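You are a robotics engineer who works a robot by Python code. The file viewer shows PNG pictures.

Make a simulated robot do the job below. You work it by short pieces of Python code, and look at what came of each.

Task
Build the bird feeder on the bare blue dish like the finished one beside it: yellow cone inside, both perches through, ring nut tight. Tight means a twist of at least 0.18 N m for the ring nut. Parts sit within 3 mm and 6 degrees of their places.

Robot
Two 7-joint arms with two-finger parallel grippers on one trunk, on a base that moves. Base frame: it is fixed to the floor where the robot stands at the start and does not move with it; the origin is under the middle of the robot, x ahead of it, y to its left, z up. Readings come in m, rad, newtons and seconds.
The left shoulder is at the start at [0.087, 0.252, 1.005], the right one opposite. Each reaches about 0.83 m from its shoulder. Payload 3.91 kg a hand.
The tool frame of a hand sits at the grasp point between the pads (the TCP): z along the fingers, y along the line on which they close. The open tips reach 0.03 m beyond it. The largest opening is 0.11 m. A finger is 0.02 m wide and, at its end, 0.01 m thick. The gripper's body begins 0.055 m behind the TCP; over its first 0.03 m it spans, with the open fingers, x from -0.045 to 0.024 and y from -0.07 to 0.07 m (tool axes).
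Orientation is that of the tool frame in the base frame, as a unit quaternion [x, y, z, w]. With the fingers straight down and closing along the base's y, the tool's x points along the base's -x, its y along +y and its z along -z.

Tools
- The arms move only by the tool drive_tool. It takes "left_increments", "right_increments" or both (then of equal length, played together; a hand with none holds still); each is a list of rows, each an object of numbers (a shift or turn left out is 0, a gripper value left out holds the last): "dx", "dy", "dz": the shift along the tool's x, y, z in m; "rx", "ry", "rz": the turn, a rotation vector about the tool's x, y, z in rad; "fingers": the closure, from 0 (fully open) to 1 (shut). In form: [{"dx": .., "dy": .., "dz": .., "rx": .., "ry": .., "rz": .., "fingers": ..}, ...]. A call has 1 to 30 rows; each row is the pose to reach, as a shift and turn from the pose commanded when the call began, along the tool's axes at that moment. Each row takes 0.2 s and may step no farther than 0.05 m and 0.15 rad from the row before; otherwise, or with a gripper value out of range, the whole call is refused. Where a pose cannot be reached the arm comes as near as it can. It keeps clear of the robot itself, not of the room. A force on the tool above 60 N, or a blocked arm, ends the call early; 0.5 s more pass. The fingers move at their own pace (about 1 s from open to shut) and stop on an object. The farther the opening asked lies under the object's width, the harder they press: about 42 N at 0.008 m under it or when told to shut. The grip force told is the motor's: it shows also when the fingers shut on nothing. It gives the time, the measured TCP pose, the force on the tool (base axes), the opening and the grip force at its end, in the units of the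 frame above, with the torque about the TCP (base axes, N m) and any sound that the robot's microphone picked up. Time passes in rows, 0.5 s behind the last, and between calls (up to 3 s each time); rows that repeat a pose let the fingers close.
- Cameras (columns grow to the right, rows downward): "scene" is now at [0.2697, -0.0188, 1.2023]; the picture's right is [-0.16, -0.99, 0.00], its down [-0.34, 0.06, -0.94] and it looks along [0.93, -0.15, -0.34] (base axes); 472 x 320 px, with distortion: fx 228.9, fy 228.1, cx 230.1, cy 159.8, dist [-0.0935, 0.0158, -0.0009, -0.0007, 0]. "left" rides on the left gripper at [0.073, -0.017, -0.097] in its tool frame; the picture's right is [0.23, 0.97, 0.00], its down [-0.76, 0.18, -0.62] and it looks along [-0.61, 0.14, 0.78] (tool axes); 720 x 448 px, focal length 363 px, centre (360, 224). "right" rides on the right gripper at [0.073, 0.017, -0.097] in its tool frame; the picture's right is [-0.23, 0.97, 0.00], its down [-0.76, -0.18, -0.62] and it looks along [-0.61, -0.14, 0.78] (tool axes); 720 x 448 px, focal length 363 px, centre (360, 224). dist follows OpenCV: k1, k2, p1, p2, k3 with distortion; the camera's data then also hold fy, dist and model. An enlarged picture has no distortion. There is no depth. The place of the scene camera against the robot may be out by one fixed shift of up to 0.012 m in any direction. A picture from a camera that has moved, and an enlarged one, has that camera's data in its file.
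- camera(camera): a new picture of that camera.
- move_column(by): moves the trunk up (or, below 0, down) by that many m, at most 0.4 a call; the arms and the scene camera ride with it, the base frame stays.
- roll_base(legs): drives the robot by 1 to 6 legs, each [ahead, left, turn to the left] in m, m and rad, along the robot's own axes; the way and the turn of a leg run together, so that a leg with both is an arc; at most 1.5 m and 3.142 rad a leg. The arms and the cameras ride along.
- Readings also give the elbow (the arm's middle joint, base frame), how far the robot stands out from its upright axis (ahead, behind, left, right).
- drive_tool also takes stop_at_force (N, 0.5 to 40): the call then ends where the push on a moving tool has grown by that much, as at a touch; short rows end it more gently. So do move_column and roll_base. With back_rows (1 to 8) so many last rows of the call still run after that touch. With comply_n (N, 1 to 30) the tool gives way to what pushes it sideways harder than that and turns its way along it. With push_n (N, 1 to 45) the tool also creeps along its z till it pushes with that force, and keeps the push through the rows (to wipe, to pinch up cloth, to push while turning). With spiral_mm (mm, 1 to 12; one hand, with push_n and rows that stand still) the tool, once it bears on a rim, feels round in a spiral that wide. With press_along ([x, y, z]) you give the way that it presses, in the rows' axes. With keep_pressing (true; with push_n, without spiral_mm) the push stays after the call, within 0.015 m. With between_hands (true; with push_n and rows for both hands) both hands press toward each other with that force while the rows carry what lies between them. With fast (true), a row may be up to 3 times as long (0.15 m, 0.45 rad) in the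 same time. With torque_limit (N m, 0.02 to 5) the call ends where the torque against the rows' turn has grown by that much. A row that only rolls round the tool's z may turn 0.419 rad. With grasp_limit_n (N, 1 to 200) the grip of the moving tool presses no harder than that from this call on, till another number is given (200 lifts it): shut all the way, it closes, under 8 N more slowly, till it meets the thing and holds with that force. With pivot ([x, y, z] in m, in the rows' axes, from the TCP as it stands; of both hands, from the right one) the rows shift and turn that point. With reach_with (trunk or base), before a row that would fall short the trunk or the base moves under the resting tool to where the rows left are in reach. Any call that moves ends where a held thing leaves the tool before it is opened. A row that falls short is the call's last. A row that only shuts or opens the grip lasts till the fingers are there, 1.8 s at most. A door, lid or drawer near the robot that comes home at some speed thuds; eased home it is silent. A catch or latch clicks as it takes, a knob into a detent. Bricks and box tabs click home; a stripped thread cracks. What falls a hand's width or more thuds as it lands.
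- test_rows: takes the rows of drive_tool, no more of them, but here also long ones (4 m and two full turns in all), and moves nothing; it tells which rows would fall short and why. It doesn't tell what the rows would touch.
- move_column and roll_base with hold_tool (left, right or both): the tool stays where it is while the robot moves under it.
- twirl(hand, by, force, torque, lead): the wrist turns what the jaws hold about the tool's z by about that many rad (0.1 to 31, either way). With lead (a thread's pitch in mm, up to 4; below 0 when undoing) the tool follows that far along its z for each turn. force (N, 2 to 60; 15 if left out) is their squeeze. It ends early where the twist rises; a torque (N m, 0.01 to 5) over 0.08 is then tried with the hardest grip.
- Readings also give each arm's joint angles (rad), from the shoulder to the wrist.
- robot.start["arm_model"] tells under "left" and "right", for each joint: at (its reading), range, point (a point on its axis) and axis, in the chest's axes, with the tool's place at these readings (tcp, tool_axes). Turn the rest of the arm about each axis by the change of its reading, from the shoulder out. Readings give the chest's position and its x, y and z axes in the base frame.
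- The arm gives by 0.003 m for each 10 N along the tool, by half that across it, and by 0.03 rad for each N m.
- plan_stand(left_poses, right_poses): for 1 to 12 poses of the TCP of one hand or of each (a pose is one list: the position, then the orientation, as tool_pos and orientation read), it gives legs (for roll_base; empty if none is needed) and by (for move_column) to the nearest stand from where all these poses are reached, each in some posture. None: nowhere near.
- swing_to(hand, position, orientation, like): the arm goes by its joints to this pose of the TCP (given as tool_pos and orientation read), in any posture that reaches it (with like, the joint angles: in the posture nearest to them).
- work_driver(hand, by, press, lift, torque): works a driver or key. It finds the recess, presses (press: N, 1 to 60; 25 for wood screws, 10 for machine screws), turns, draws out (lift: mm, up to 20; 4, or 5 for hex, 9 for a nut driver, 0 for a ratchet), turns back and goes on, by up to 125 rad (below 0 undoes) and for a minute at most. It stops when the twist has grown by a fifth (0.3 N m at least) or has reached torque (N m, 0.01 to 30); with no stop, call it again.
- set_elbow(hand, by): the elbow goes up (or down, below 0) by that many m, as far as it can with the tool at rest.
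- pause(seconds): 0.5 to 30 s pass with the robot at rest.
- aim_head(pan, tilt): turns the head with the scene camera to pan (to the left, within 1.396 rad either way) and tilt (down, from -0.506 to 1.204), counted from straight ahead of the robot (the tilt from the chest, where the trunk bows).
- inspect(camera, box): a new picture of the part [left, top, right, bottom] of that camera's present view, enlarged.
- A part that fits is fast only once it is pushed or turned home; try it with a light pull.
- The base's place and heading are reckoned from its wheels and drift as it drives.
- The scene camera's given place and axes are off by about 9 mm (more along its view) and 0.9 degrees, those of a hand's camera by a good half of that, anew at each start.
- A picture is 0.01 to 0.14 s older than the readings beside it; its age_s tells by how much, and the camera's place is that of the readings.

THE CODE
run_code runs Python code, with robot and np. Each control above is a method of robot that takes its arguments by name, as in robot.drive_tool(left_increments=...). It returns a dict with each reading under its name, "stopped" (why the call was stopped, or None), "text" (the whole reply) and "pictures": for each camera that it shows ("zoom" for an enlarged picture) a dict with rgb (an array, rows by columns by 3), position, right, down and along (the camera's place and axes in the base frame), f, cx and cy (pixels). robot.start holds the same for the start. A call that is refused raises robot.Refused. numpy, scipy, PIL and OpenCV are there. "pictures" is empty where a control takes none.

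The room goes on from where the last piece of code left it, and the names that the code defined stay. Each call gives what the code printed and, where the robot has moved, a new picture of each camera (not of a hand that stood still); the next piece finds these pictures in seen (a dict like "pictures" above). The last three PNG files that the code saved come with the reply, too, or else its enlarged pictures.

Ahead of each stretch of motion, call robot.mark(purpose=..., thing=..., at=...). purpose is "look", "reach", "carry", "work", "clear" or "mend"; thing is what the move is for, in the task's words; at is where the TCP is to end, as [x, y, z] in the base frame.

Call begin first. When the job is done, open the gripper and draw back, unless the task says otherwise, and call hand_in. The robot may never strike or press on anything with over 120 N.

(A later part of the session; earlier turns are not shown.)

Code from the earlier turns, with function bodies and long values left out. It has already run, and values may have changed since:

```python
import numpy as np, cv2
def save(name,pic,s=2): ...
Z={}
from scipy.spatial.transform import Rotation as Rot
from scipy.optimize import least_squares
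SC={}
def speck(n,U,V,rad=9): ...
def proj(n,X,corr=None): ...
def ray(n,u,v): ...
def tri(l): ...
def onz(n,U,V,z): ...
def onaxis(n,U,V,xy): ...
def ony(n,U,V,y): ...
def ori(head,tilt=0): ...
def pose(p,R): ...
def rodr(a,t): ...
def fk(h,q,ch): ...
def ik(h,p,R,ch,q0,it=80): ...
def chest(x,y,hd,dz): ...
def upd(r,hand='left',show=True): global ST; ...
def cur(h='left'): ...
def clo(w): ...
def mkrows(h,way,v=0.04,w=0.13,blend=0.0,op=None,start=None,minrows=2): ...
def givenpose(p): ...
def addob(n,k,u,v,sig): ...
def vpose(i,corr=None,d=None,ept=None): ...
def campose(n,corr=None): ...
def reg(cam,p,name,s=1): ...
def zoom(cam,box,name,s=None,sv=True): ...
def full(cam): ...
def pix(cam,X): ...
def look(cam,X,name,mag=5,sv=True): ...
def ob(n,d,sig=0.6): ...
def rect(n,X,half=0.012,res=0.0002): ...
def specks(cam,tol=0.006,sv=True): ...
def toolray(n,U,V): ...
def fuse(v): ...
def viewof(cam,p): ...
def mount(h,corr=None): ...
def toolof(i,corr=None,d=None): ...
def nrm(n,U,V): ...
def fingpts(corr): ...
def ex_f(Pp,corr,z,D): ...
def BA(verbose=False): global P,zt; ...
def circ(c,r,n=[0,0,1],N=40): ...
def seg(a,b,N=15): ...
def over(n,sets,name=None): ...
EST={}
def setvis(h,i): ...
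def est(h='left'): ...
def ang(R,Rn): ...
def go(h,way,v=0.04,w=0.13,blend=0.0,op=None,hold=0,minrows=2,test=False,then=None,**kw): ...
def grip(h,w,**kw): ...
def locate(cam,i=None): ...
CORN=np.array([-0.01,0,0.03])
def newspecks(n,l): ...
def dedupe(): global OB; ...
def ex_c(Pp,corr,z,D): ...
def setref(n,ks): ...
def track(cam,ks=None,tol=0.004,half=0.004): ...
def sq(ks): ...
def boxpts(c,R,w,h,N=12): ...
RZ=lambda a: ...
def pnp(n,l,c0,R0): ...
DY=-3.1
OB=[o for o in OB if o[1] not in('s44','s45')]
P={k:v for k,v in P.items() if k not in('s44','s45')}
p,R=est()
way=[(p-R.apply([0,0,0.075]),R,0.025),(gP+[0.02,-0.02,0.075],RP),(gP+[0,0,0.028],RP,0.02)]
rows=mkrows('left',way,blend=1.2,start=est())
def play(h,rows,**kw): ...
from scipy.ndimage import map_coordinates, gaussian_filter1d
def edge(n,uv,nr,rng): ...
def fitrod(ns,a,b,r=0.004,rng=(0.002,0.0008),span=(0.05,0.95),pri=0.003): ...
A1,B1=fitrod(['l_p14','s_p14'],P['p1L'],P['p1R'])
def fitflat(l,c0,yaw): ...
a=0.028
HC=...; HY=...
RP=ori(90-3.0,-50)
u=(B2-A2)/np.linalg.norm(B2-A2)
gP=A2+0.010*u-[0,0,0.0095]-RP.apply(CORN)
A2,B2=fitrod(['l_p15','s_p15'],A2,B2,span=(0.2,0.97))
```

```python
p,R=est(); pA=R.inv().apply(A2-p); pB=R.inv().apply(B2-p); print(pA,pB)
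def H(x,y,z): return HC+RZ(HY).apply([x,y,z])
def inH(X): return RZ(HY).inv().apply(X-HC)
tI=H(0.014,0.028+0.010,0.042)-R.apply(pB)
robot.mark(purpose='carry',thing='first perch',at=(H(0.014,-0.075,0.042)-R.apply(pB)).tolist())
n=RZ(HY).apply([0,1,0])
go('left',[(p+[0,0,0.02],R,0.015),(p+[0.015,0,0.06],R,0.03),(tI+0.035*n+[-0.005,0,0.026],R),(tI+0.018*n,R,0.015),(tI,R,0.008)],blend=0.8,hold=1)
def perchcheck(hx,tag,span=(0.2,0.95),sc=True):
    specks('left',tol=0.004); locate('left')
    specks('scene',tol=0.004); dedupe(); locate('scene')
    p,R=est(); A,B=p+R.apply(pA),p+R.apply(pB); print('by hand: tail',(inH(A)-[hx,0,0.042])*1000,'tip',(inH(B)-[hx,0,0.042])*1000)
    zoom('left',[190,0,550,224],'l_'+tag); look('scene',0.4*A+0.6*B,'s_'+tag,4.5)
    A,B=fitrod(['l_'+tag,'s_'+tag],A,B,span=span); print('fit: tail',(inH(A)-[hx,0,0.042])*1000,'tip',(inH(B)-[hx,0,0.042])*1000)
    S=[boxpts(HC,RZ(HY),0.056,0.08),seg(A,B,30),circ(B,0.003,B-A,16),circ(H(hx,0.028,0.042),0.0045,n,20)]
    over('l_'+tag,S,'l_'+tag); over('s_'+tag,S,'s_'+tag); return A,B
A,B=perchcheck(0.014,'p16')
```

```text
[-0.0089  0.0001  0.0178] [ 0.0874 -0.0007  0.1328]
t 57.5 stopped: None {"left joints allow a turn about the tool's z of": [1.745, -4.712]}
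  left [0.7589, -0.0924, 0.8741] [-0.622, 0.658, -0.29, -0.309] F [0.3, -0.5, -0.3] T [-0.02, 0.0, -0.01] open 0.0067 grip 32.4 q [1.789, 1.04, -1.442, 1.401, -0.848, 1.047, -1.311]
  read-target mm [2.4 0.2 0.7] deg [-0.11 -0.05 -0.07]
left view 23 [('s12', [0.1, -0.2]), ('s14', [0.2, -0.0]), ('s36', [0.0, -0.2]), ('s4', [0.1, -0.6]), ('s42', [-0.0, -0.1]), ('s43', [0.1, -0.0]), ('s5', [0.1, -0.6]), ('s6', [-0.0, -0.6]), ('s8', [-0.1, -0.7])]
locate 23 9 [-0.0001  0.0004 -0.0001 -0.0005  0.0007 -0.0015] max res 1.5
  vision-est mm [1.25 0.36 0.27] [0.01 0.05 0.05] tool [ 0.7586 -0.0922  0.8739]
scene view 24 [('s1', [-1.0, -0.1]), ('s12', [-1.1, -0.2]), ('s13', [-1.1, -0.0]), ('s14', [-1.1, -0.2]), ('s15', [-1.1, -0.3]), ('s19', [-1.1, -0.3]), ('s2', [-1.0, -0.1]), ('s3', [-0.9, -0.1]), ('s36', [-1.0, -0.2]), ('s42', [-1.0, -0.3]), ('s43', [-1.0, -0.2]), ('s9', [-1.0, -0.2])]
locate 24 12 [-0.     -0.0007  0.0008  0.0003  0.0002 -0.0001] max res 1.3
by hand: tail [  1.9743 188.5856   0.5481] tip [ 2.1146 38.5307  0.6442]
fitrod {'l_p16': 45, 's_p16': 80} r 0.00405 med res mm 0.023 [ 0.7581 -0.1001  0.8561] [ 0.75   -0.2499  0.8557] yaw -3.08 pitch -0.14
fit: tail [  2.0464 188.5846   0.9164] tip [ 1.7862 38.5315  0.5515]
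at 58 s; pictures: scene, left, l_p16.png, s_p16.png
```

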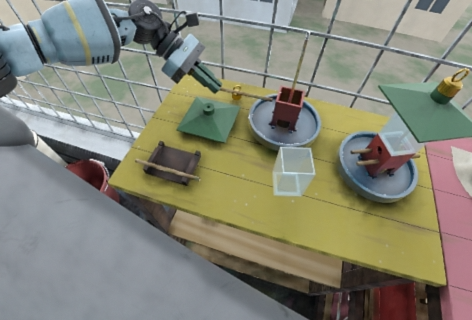

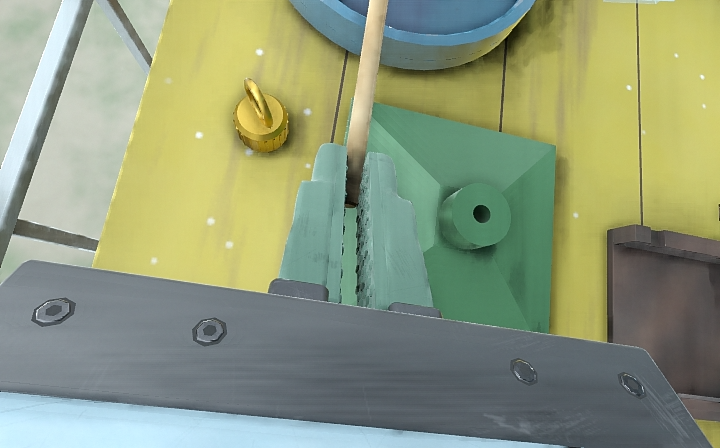

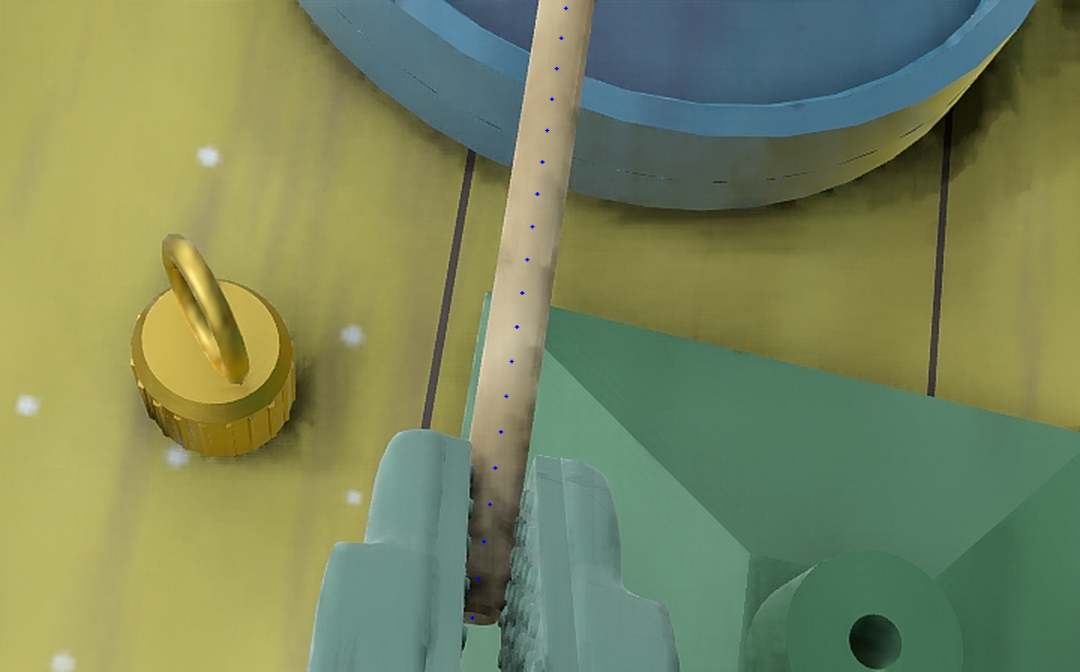

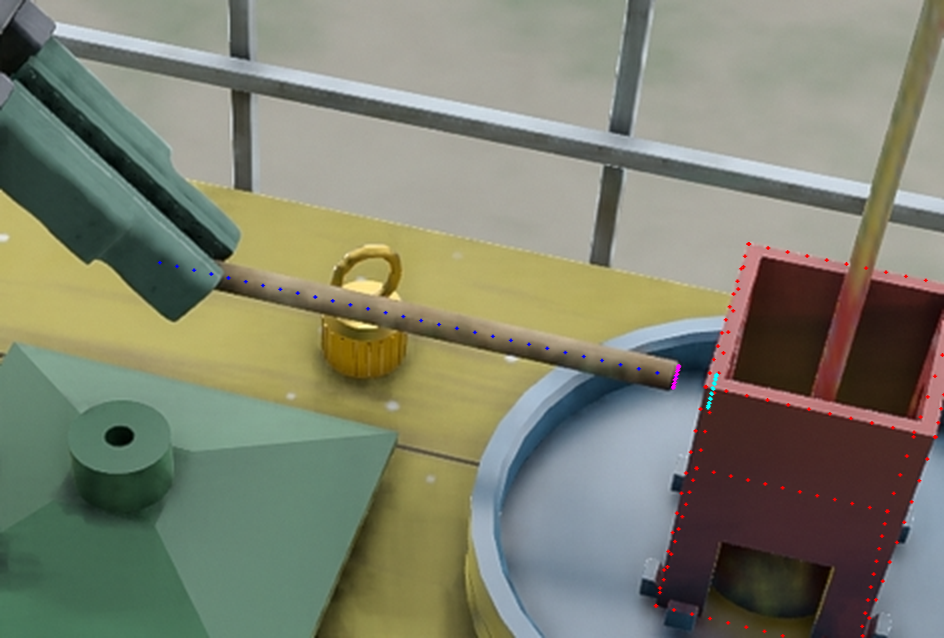

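```python
def nudge(d,v=0.003,rot=None,**kw):
    p,R=est(); return go('left',[(p+RZ(HY).apply(np.array(d)/1000),R if rot is None else rot*R)],v=v,**kw)
look('left',[0.80,-0.152,0.82],'l_nut16',6,sv=False); look('scene',[0.80,-0.152,0.82],'s_nut16',6,sv=False)
nudge([-1.85,-8.3,-0.6])
A,B=perchcheck(0.014,'p17')
```

```text
t 58.7 stopped: None {"left joints allow a turn about the tool's z of": [1.745, -4.712]}
  left [0.7561, -0.1008, 0.8732] [-0.622, 0.658, -0.29, -0.309] F [-0.7, 0.5, 0.1] T [0.0, -0.01, 0.03] open 0.0067 grip 32.0 q [1.787, 1.035, -1.443, 1.419, -0.859, 1.028, -1.293]
  read-target mm [-0.2 -0.4 -0.1] deg [-0.07 -0.08 -0.08]
left view 25 [('s12', [-0.6, 0.2]), ('s14', [-0.5, 0.2]), ('s36', [-0.6, 0.2]), ('s4', [-0.5, 0.2]), ('s42', [-0.6, 0.1]), ('s43', [-0.6, 0.2]), ('s5', [-0.5, 0.2]), ('s6', [-0.5, 0.2]), ('s8', [-0.5, 0.1])]
locate 25 9 [-0.0006 -0.0003  0.0001 -0.0001  0.0004 -0.0001] max res 1.0
  vision-est mm [-0.11  0.49  0.13] [0.   0.   0.04] tool [ 0.7561 -0.1     0.8734]
scene view 24 [('s1', [0.0, -0.0]), ('s12', [-0.0, 0.0]), ('s13', [-0.1, 0.0]), ('s14', [0.0, 0.0]), ('s15', [-0.0, -0.0]), ('s19', [-0.0, -0.0]), ('s2', [0.0, -0.0]), ('s3', [0.1, 0.0]), ('s36', [0.0, 0.0]), ('s42', [0.0, 0.0]), ('s43', [-0.0, 0.0]), ('s9', [0.0, 0.0])]
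locate 24 12 [ 0.     -0.0007  0.0008  0.0003  0.0001 -0.0001] max res 1.3
by hand: tail [ -0.06   180.6071   0.0437] tip [ 0.084  30.5523  0.2186]
fitrod {'l_p17': 45, 's_p17': 80} r 0.00406 med res mm 0.029 [ 0.7556 -0.108   0.8557] [ 0.7475 -0.2578  0.8554] yaw -3.09 pitch -0.11
fit: tail [  0.0138 180.6061   0.5302] tip [-0.2865 30.553   0.2493]
at 59 s; pictures: scene, left, l_p17.png, s_p17.png
```

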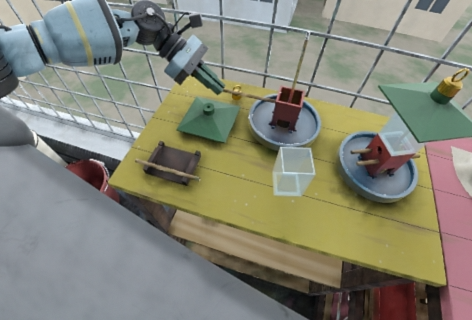

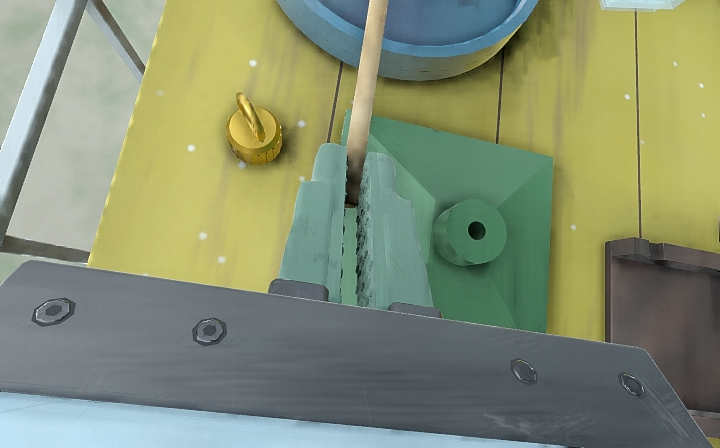

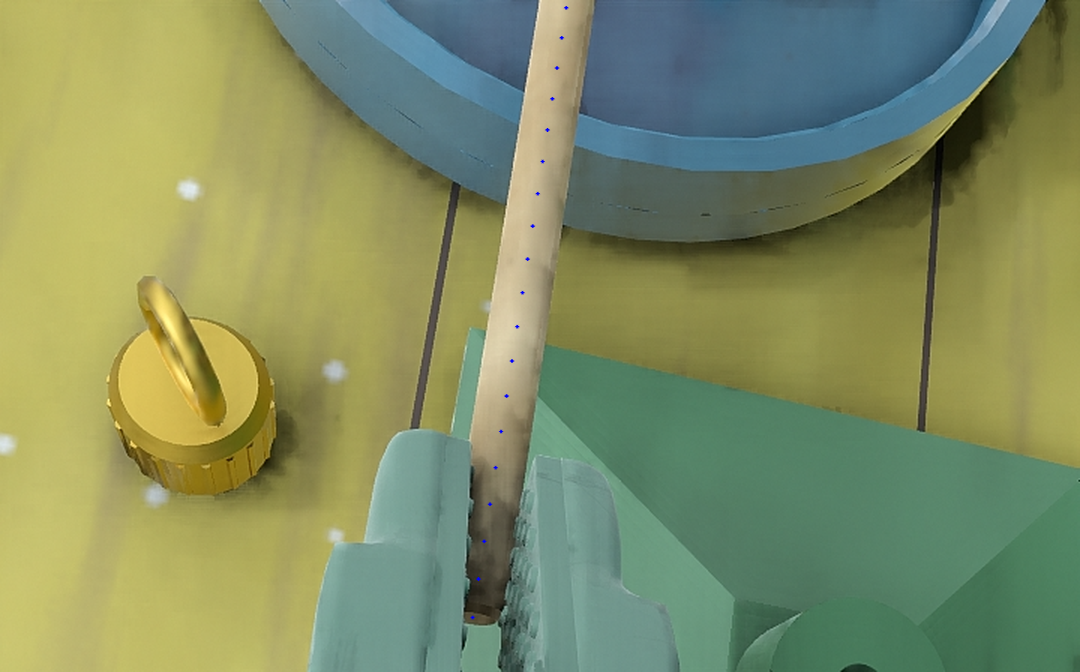

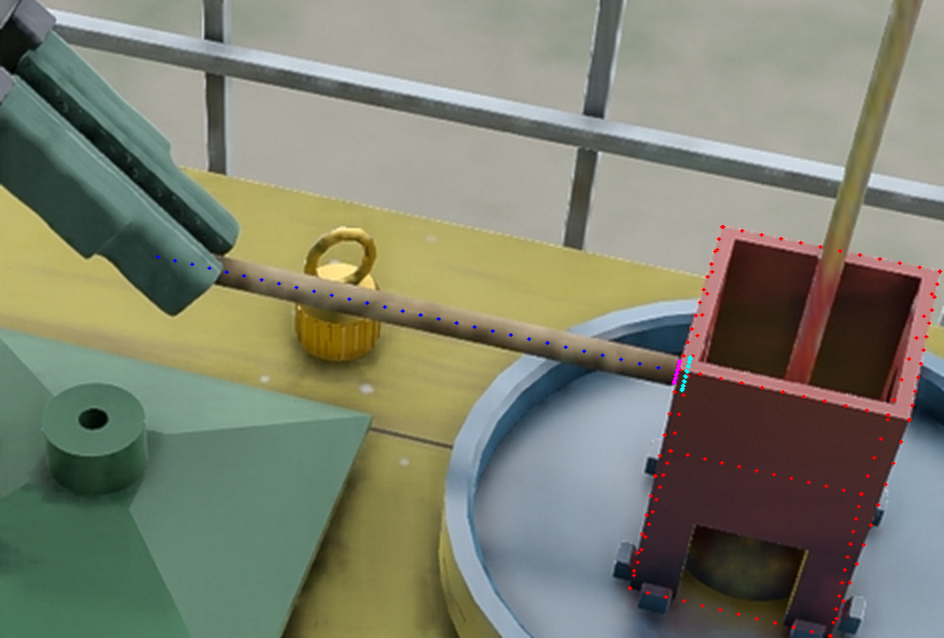

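```python
def fitedges(items,c0,R0,rng=(0.0025,0.0008),pri=(0.003,0.05),quiet=False):
    c,R=np.array(c0,float),R0
    for rg in rng:
        E=[]
        for n,edges in items:
            o,_=campose(n); X=[];Nn=[];Q=[]
            for a,b in edges:
                a=np.array(a,float);b=np.array(b,float)
                for s in np.linspace(0.1,0.9,12):
                    x=a+s*(b-a); W=c+R.apply(x); uv=proj(n,W); tn=proj(n,c+R.apply(x+0.01*(b-a)))-uv; nr=np.array([-tn[1],tn[0]])/np.linalg.norm(tn)
                    e=edge(n,uv,nr,max(2.5,rg*Z[n]['f']/np.linalg.norm(W-o)))
                    if e is not None: X.append(x);Nn.append(nr*np.linalg.norm(W-o)/Z[n]['f']);Q.append(e)
            if X: E.append((n,np.array(X),np.array(Nn),np.array(Q)))
        f=lambda x:np.concatenate([((proj(n,c0+x[:3]+(Rot.from_rotvec(x[3:])*R0).apply(X))-Q)*Nn).sum(1)/0.0001 for n,X,Nn,Q in E]+[x[:3]/np.array(pri[0]),x[3:]/np.array(pri[1])])
        s=least_squares(f,np.zeros(6),loss='soft_l1',x_scale=0.001); s=least_squares(f,s.x,loss='cauchy',x_scale=0.001); c,R=c0+s.x[:3],Rot.from_rotvec(s.x[3:])*R0
    if not quiet: print('edges',[len(e[1]) for e in E],'med',round(np.median(np.abs(s.fun))*0.1,3),'shift mm',(s.x[:3]*1000).round(2),'deg',np.degrees(s.x[3:]).round(2))
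    return c,R
a=0.028
TOP=lambda a,h:[((a,a,h),(a,-a,h)),((a,-a,h),(-a,-a,h)),((-a,-a,h),(-a,a,h)),((-a,a,h),(a,a,h))]
HE=TOP(a,.08)+[((-a,a,0.008),(-a,a,.08)),((-a,-a,0.008),(-a,-a,.08))]
def housing(tag='s_h'):
    specks('scene',tol=0.004); dedupe(); locate('scene')
    look('scene',HC+[0,0,0.04],tag,6,sv=False); return fitedges([(tag,HE)],HC,RZ(HY),pri=([0.003,0.003,0.0004],0.03))
import io,contextlib
_specks=specks
def specks(cam,tol=0.004):
    with contextlib.redirect_stdout(io.StringIO()): _specks(cam,tol)
c,Rb=housing()
r=nudge([0.15,-8,-0.2],v=0.003,stop_at_force=4)
c,Rb=housing()
if np.linalg.norm(c-HC)<0.0012 and (Rb*RZ(-HY)).magnitude()<0.025 and not r['stopped']:
    r=nudge([0,-43.5,0],v=0.005,stop_at_force=4); c,Rb=housing()
A,B=perchcheck(0.014,'p18',span=(0.2,0.62))
```

```text
locate 24 12 [ 0.     -0.0007  0.0008  0.0003  0.0001 -0.0001] max res 1.3
edges [71] med 0.033 shift mm [-0.98  0.04  0.82] deg [-0.    0.01 -0.1 ]
t 60.0 stopped: None {"left joints allow a turn about the tool's z of": [1.745, -4.712]}
  left [0.7556, -0.1101, 0.8731] [-0.622, 0.658, -0.29, -0.309] F [-0.4, -0.4, 0.1] T [0.0, 0.01, 0.02] open 0.0067 grip 32.2 q [1.789, 1.021, -1.445, 1.426, -0.869, 1.016, -1.274]
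  read-target mm [-0.3 -2.1 -0.1] deg [-0.04 -0.04 -0.09]
locate 24 12 [ 0.     -0.0007  0.0008  0.0003  0.0001 -0.0001] max res 1.3
edges [71] med 0.032 shift mm [-1.79 -0.31  1.03] deg [-0.04  0.03  0.45]
locate 26 9 [-0.0001  0.0004  0.0004  0.0003 -0.0001 -0.001 ] max res 1.0
  vision-est mm [-0.32 -0.21 -0.04] [0.08 0.06 0.04] tool [ 0.7554 -0.109   0.8731]
locate 24 12 [ 0.     -0.0007  0.0008  0.0003  0.0001 -0.0001] max res 1.3
by hand: tail [ -0.2798 171.6675  -0.2426] tip [-0.1343 21.6126 -0.2283]
fitrod {'l_p18': 80, 's_p18': 80} r 0.00405 med res mm 0.026 [ 0.7549 -0.1169  0.8552] [ 0.7468 -0.2667  0.8551] yaw -3.09 pitch -0.05
fit: tail [ -0.2358 171.667    0.0864] tip [-0.5416 21.6132 -0.0444]
at 60 s; pictures: scene, left, l_p18.png, s_p18.png
```

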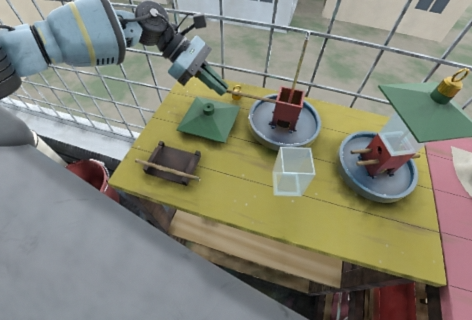

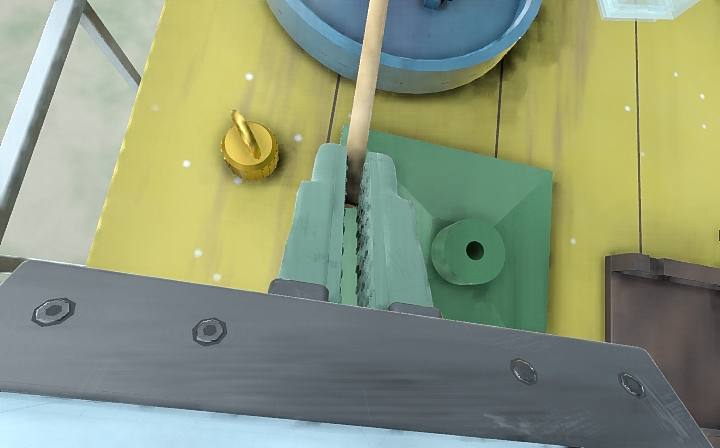

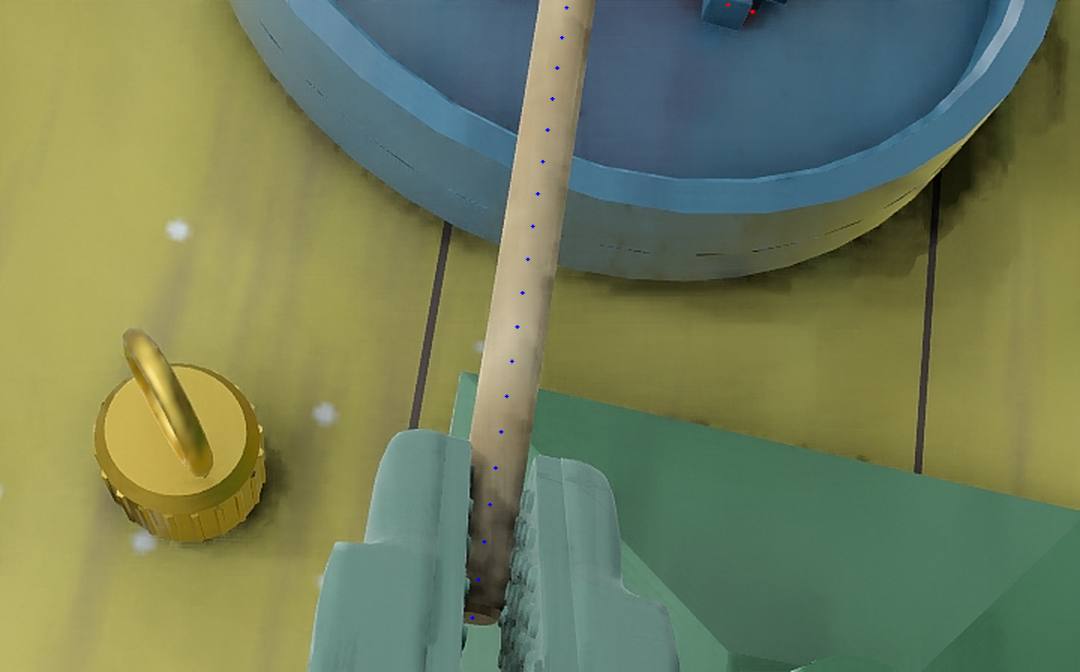

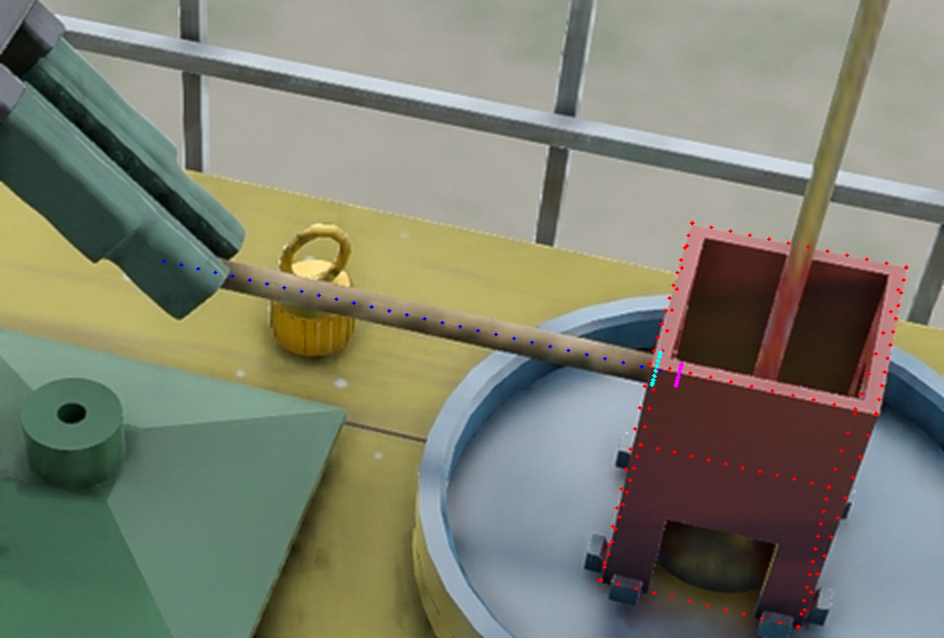

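```python
def housing(tag='s_h'):
    specks('scene',tol=0.004); dedupe(); locate('scene')
    look('scene',HC+[0,0,0.04],tag,6,sv=False); return fitedges([(tag,HE)],HC,RZ(HY),pri=([0.003,0.003,0.00005],0.03))
c,Rb=housing()
r=nudge([0.2,-43.0,0],v=0.005,stop_at_force=4); c,Rb=housing()
A,B=perchcheck(0.014,'p19',span=(0.2,0.62))
look('left',H(0.0,0.028,0.03),'l_hole19',5); over('l_hole19',[boxpts(c,Rb,0.056,0.08),circ(c+Rb.apply([0.014,0.028,0.042]),0.0045,n,20),circ(c+Rb.apply([-0.014,0.028,0.042]),0.0045,n,20)],'l_hole19')
```

```text
locate 24 12 [ 0.     -0.0007  0.0008  0.0003  0.0001 -0.0001] max res 1.3
edges [71] med 0.032 shift mm [-1.81 -0.32  1.04] deg [-0.04  0.04  0.45]
t 62.6 stopped: None {"left joints allow a turn about the tool's z of": [1.92, -4.712]}
  left [0.7539, -0.1526, 0.8733] [-0.623, 0.658, -0.29, -0.309] F [0.4, -0.8, -0.4] T [0.0, -0.01, -0.03] open 0.0067 grip 32.8 q [1.801, 0.946, -1.454, 1.445, -0.92, 0.956, -1.185]
  read-target mm [ 0.5 -0.7  0.2] deg [-0.06 -0.04 -0.01]
locate 24 14 [ 0.     -0.0007  0.0008  0.0002  0.0001 -0.0001] max res 1.3
edges [71] med 0.025 shift mm [-1.24 -0.32  0.82] deg [-0.    0.01 -0.06]
locate 27 6 [ 0.0003 -0.0005  0.0003  0.0004  0.0009  0.0001] max res 0.9
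  vision-est mm [ 0.36 -1.24  0.22] [0.03 0.04 0.  ] tool [ 0.7539 -0.1534  0.8734]
locate 24 14 [-0.     -0.0007  0.0008  0.0002  0.0001 -0.0001] max res 1.3
by hand: tail [  0.5227 127.2138   0.0328] tip [  0.66   -22.8411   0.0561]
fitrod {'l_p19': 80, 's_p19': 80} r 0.00406 med res mm 0.02 [ 0.7534 -0.1613  0.8556] [ 0.7451 -0.3111  0.8552] yaw -3.17 pitch -0.13
fit: tail [  0.6101 127.2126   0.4162] tip [  0.1064 -22.8393   0.0743]
at 63 s; pictures: scene, left, l_p19.png, s_p19.png, l_hole19.png
```

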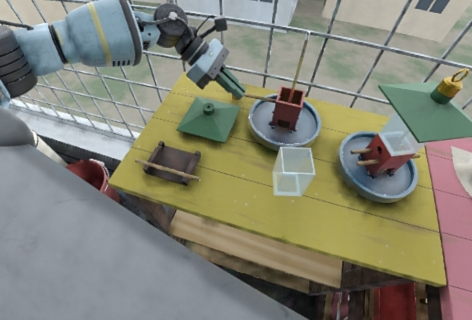

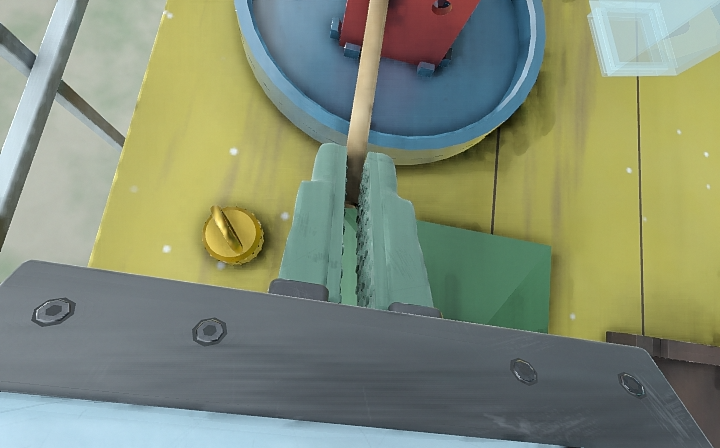

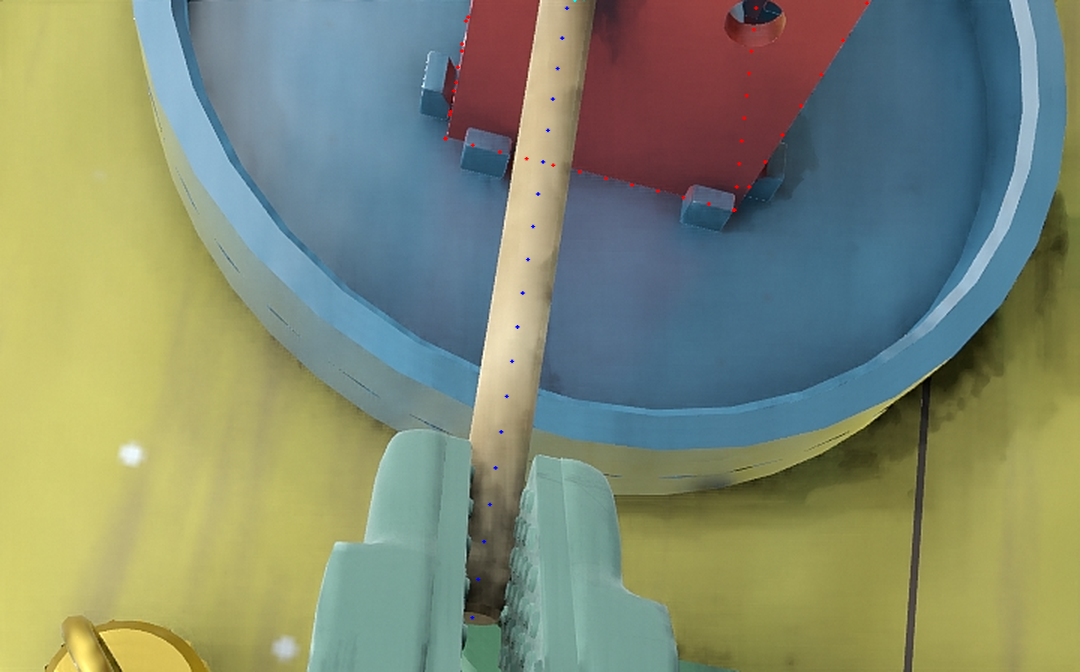

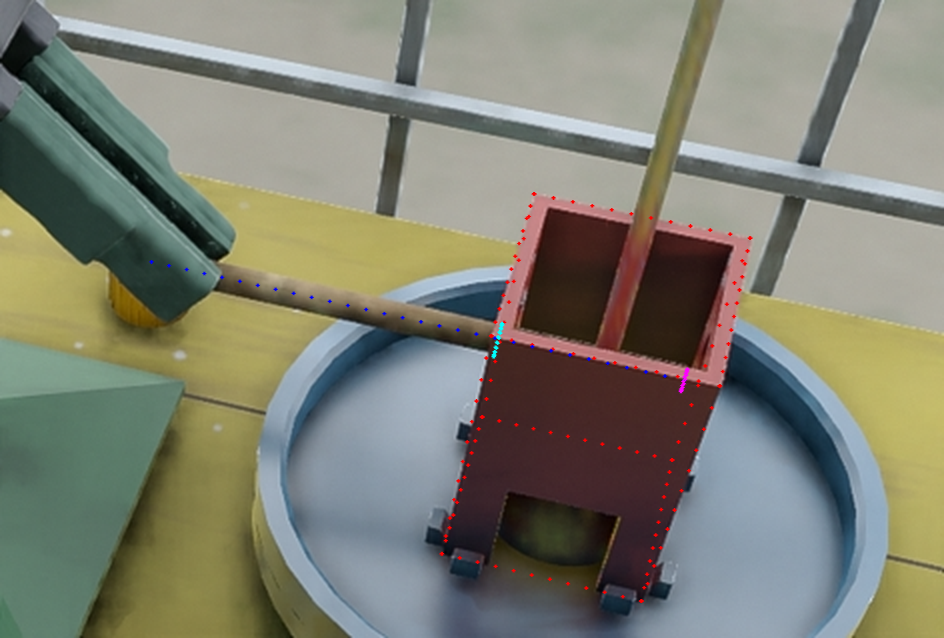

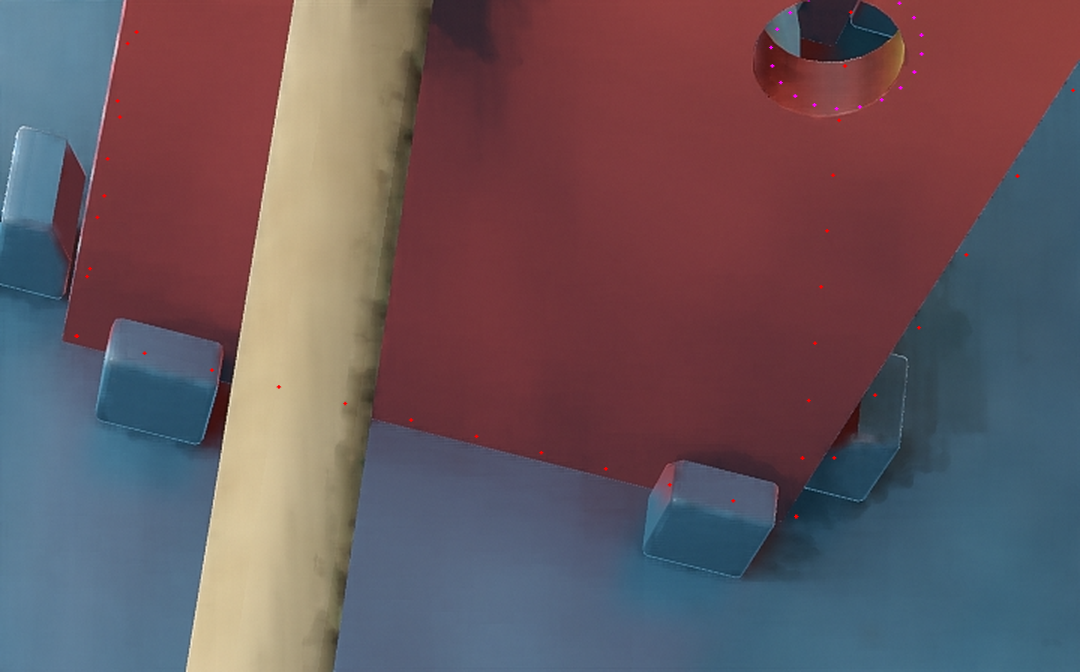

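```python
r=nudge([-0.2,-8,0],v=0.003,stop_at_force=4); c,Rb=housing()
if (Rb*RZ(-HY)).magnitude()<0.02 and not r['stopped']:
    r=nudge([-0.5,-43.6,0],v=0.005,stop_at_force=4); c,Rb=housing()
A,B=perchcheck(0.014,'p20',span=(0.15,0.98))
```

```text
t 63.8 stopped: None {"left joints allow a turn about the tool's z of": [1.92, -4.712]}
  left [0.7531, -0.1599, 0.8735] [-0.623, 0.658, -0.29, -0.309] F [0.4, 0.4, 0.0] T [-0.04, 0.02, -0.03] open 0.0067 grip 32.3 q [1.801, 0.934, -1.456, 1.449, -0.929, 0.946, -1.175]
  read-target mm [-0.2  1.5  0.1] deg [-0.06 -0.06 -0.01]
locate 24 14 [ 0.0001 -0.0007  0.0008  0.0003  0.0001 -0.0001] max res 1.3
edges [71] med 0.034 shift mm [-1.33 -0.88  0.94] deg [-0.02  0.03 -0.44]
t 66.4 stopped: None {"left joints allow a turn about the tool's z of": [1.92, -4.712]}
  left [0.7489, -0.2043, 0.8733] [-0.623, 0.658, -0.29, -0.309] F [-0.7, 0.0, 0.8] T [-0.13, 0.0, -0.01] open 0.0067 grip 32.8 q [1.843, 0.853, -1.51, 1.454, -0.953, 0.878, -1.101]
  read-target mm [-1.6  0.1 -0.1] deg [-0.03 -0.03 -0.  ]
locate 28 16 [ 0.0001 -0.0008  0.001   0.0002  0.0002 -0.0001] max res 1.6
edges [70] med 0.031 shift mm [-2.55 -1.12  1.14] deg [-0.04  0.05 -0.15]
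locate 29 6 [-0.0005 -0.0003  0.0001 -0.0014 -0.0003 -0.0003] max res 1.4
  vision-est mm [ 0.35  0.13 -0.57] [ 0.07 -0.01  0.05] tool [ 0.7503 -0.2042  0.8728]
locate 28 16 [ 0.0001 -0.0008  0.001   0.0002  0.0001 -0.0001] max res 1.6
by hand: tail [-0.4819 76.281  -0.5512] tip [ -0.2255 -73.7738  -0.5875]
fitrod {'l_p20': 25, 's_p20': 61} r 0.00405 med res mm 0.034 [ 0.7498 -0.2121  0.8549] [ 0.7415 -0.3619  0.8547] yaw -3.15 pitch -0.1
fit: tail [-0.3882 76.2801 -0.2105] tip [ -0.853  -73.772   -0.4761]
at 66 s; pictures: scene, left, l_p20.png, s_p20.png
```

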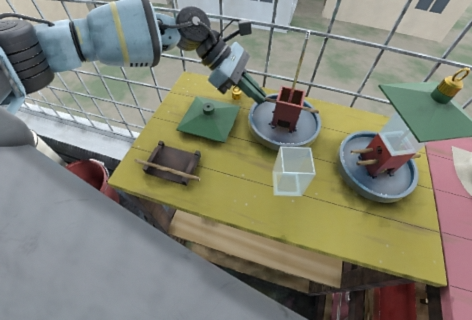

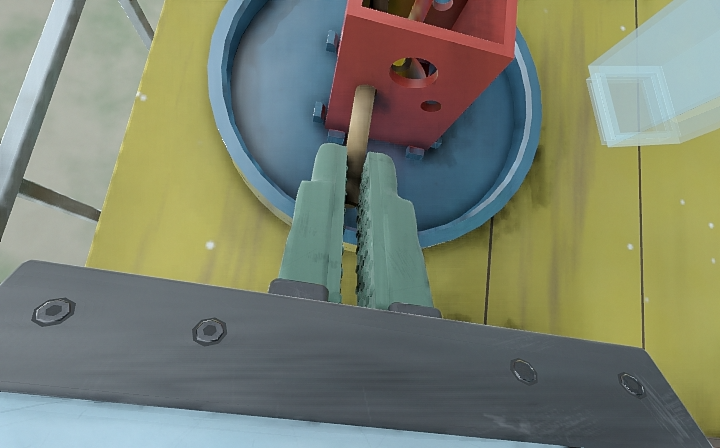

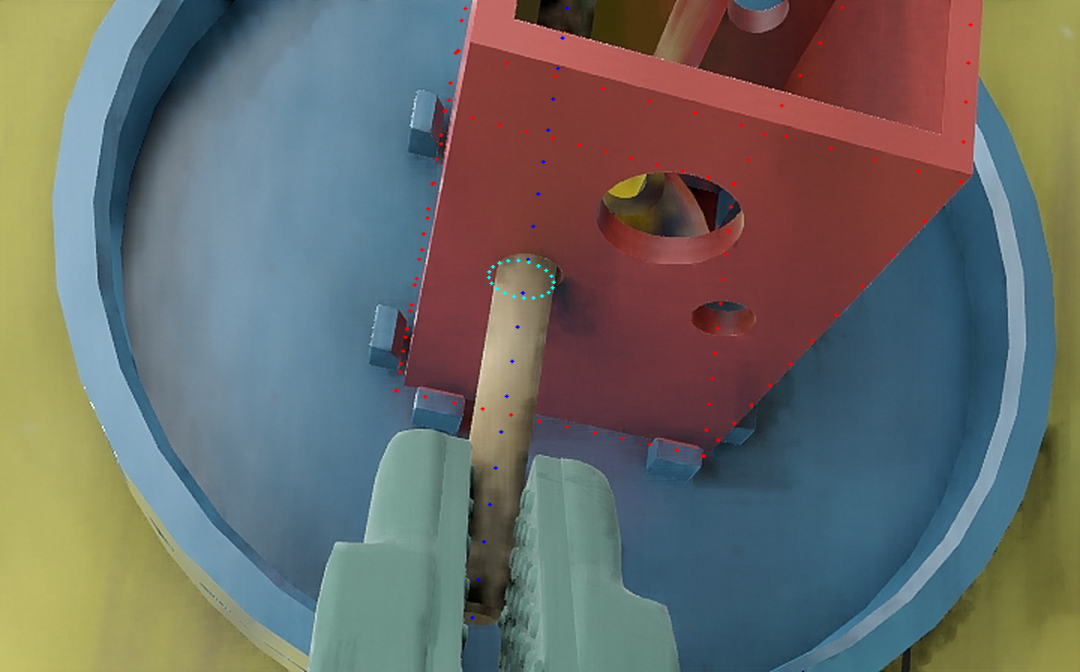

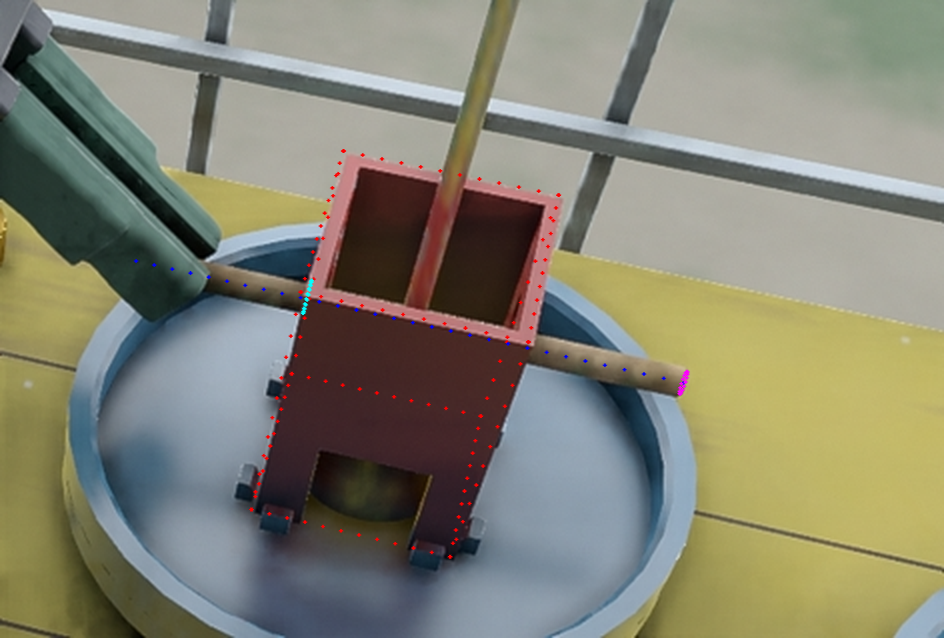

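```python
d=P['mB']-P['mC']; d[2]=0; d/=np.linalg.norm(d); print('model overhang',(P['mp1']-P['mA'])@d,(P['mp2']-P['mB'])@d)
r=nudge([0.1,-1.9,0.15],v=0.002)
A,B=perchcheck(0.014,'p21',span=(0.15,0.98)); c,Rb=housing()
HL=[((a,a,.08),(-a,a,.08)),((-a,a,0.008),(-a,a,.08)),((a,a,0.008),(a,a,.08)),((-a,a,.08),(-a,0,.08)),((0.005,a,0),(-0.015,a,0))]
c,Rb=fitedges([('s_h',HE),('l_p21',HL)],HC,RZ(HY)); print(c,P['rodb'])
```

```text
model overhang 0.04732299185071651 0.047049539603192095
t 67.1 stopped: None {"left joints allow a turn about the tool's z of": [1.92, -4.712]}
  left [0.7489, -0.2052, 0.8732] [-0.623, 0.657, -0.29, -0.309] F [0.4, 0.4, 0.9] T [-0.05, 0.06, -0.01] open 0.0067 grip 32.4 q [1.845, 0.85, -1.511, 1.456, -0.956, 0.874, -1.093]
  read-target mm [-1.4  0.9  0.2] deg [-0.11  0.02  0.02]
locate 30 6 [-0.     -0.0016 -0.0002 -0.0006  0.0004 -0.    ] max res 2.7
  vision-est mm [ 0.25 -0.92 -0.33] [ 0.01  0.03 -0.05] tool [ 0.75   -0.2067  0.8727]
locate 7 23 [ 0.0001 -0.0009  0.0008  0.0001 -0.0001 -0.0002] max res 1.5
by hand: tail [-0.6038 73.7506 -0.6484] tip [ -0.4541 -76.3043  -0.5424]
fitrod {'l_p21': 26, 's_p21': 60} r 0.00406 med res mm 0.041 [ 0.7495 -0.2146  0.8547] [ 0.7411 -0.3645  0.8546] yaw -3.22 pitch -0.04
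fit: tail [-0.5173 73.75   -0.4196] tip [ -1.1627 -76.3013  -0.5316]
locate 7 23 [ 0.0001 -0.0009  0.0008  0.0001 -0.0001 -0.0002] max res 1.5
edges [70] med 0.031 shift mm [-2.05 -1.12  0.88] deg [-0.02  0.04 -0.25]
edges [70, 59] med 0.053 shift mm [-0.99 -1.03  0.08] deg [ 0.08 -0.04 -0.18]
[ 0.7313 -0.2886  0.8132] [ 0.7315 -0.288   0.8132]
at 67 s; pictures: scene, l_p21.png, s_p21.png
```

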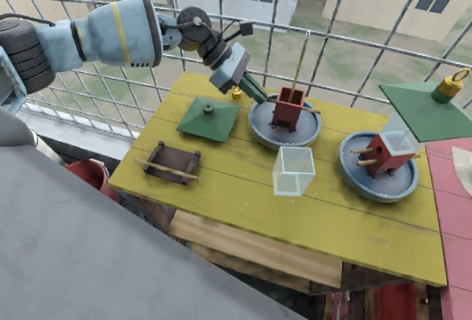

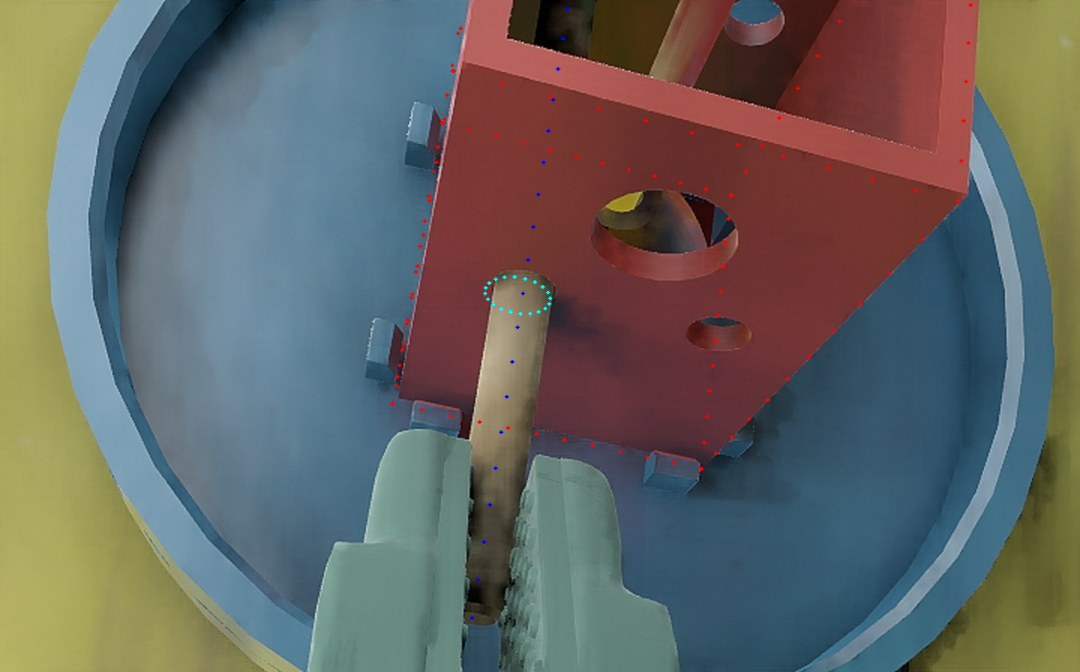

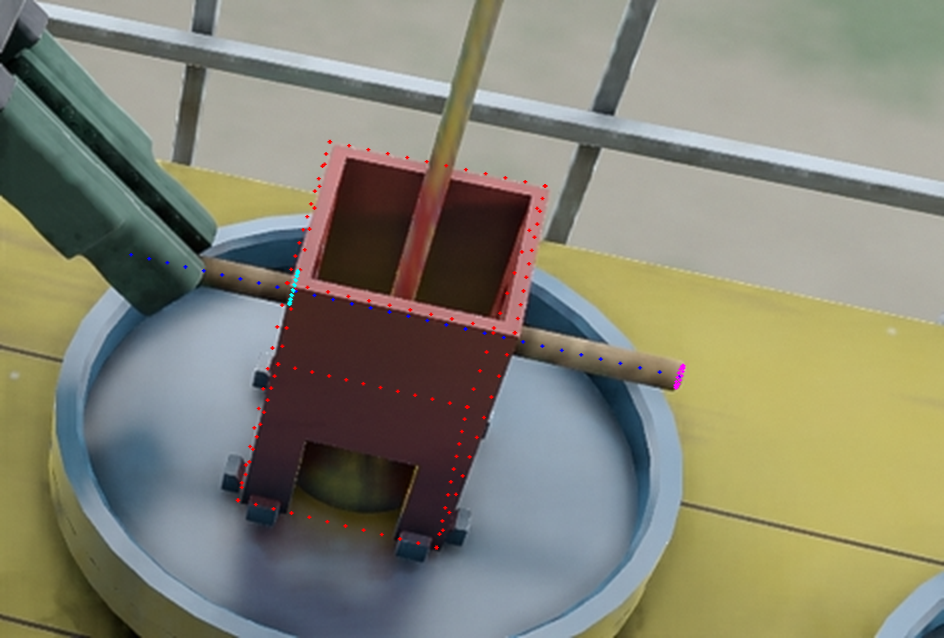

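```python
HC=np.array([c[0],c[1],P['rodb'][2]]); HY=Rb.as_euler('zyx',degrees=True)[0]
RP=ori(90-3.08,-50); u=(B1-A1)/np.linalg.norm(B1-A1); gP=A1+0.011*u-[0,0,0.0098]-RP.apply(CORN); p,R=est()
robot.mark(purpose='clear',thing='first perch',at=(p+[0,0.02,0.03]).tolist())
grip('left',0.024)
robot.mark(purpose='reach',thing='second perch',at=gP.tolist())
go('left',[(p+[0.001,0.022,0.04],R,0.022),(gP+[0.01,-0.01,0.065],RP),(gP+[0,0,0.022],RP,0.018)],blend=1.0)
specks('left',tol=0.004); locate('left'); print((est()[0]-gP)*1000,ang(est()[1],RP))
c,Rb=housing(); look('scene',HC+[0,0,0.04],'s_h22',4.5)
look('left',A1+0.02*u,'l_p22',2.5); over('l_p22',[seg(A1,B1,31)],'l_p22')
```

```text
t 67.7 stopped: None {'left_mean force': [-0.2, 0.45, -0.21], 'right_mean force': [0.07, 0.07, 0.19], "left joints allow a turn about the tool's z of": [1.92, -4.712]}
  left [0.7488, -0.2053, 0.8732] [-0.623, 0.657, -0.29, -0.309] F [0.2, 0.0, -0.4] T [0.06, -0.02, 0.01] open 0.0237 grip 0.1 q [1.845, 0.85, -1.511, 1.456, -0.956, 0.874, -1.093]
t 71.0 stopped: None {"left joints allow a turn about the tool's z of": [1.571, -5.934]}
  left [0.5302, 0.0144, 0.8579] [-0.623, 0.658, -0.291, -0.308] F [0.0, 0.5, 0.2] T [0.0, 0.0, 0.02] open 0.0237 grip 0.0 q [1.7, 1.763, -1.641, 2.169, -0.785, 0.815, -1.506]
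  read-target mm [ 1.   1.4 -0.3] deg [-0.12  0.05 -0.07]
locate 31 1 [ 0.0005 -0.0002  0.0002  0.0001  0.0002  0.    ] max res 0.8
  vision-est mm [0.14 1.06 0.44] [0.02 0.05 0.09] tool [0.5297 0.0145 0.8586]
[ 0.4991  1.5541 22.3305] [-0.04  0.07  0.05]
locate 32 18 [ 0.     -0.0008  0.0009  0.0001  0.0001 -0.0001] max res 1.5
edges [70] med 0.045 shift mm [-5.88 -0.27  0.01] deg [-0.17  3.08 -0.39]
at 71 s; pictures: scene, left, s_h22.png, l_p22.png
```

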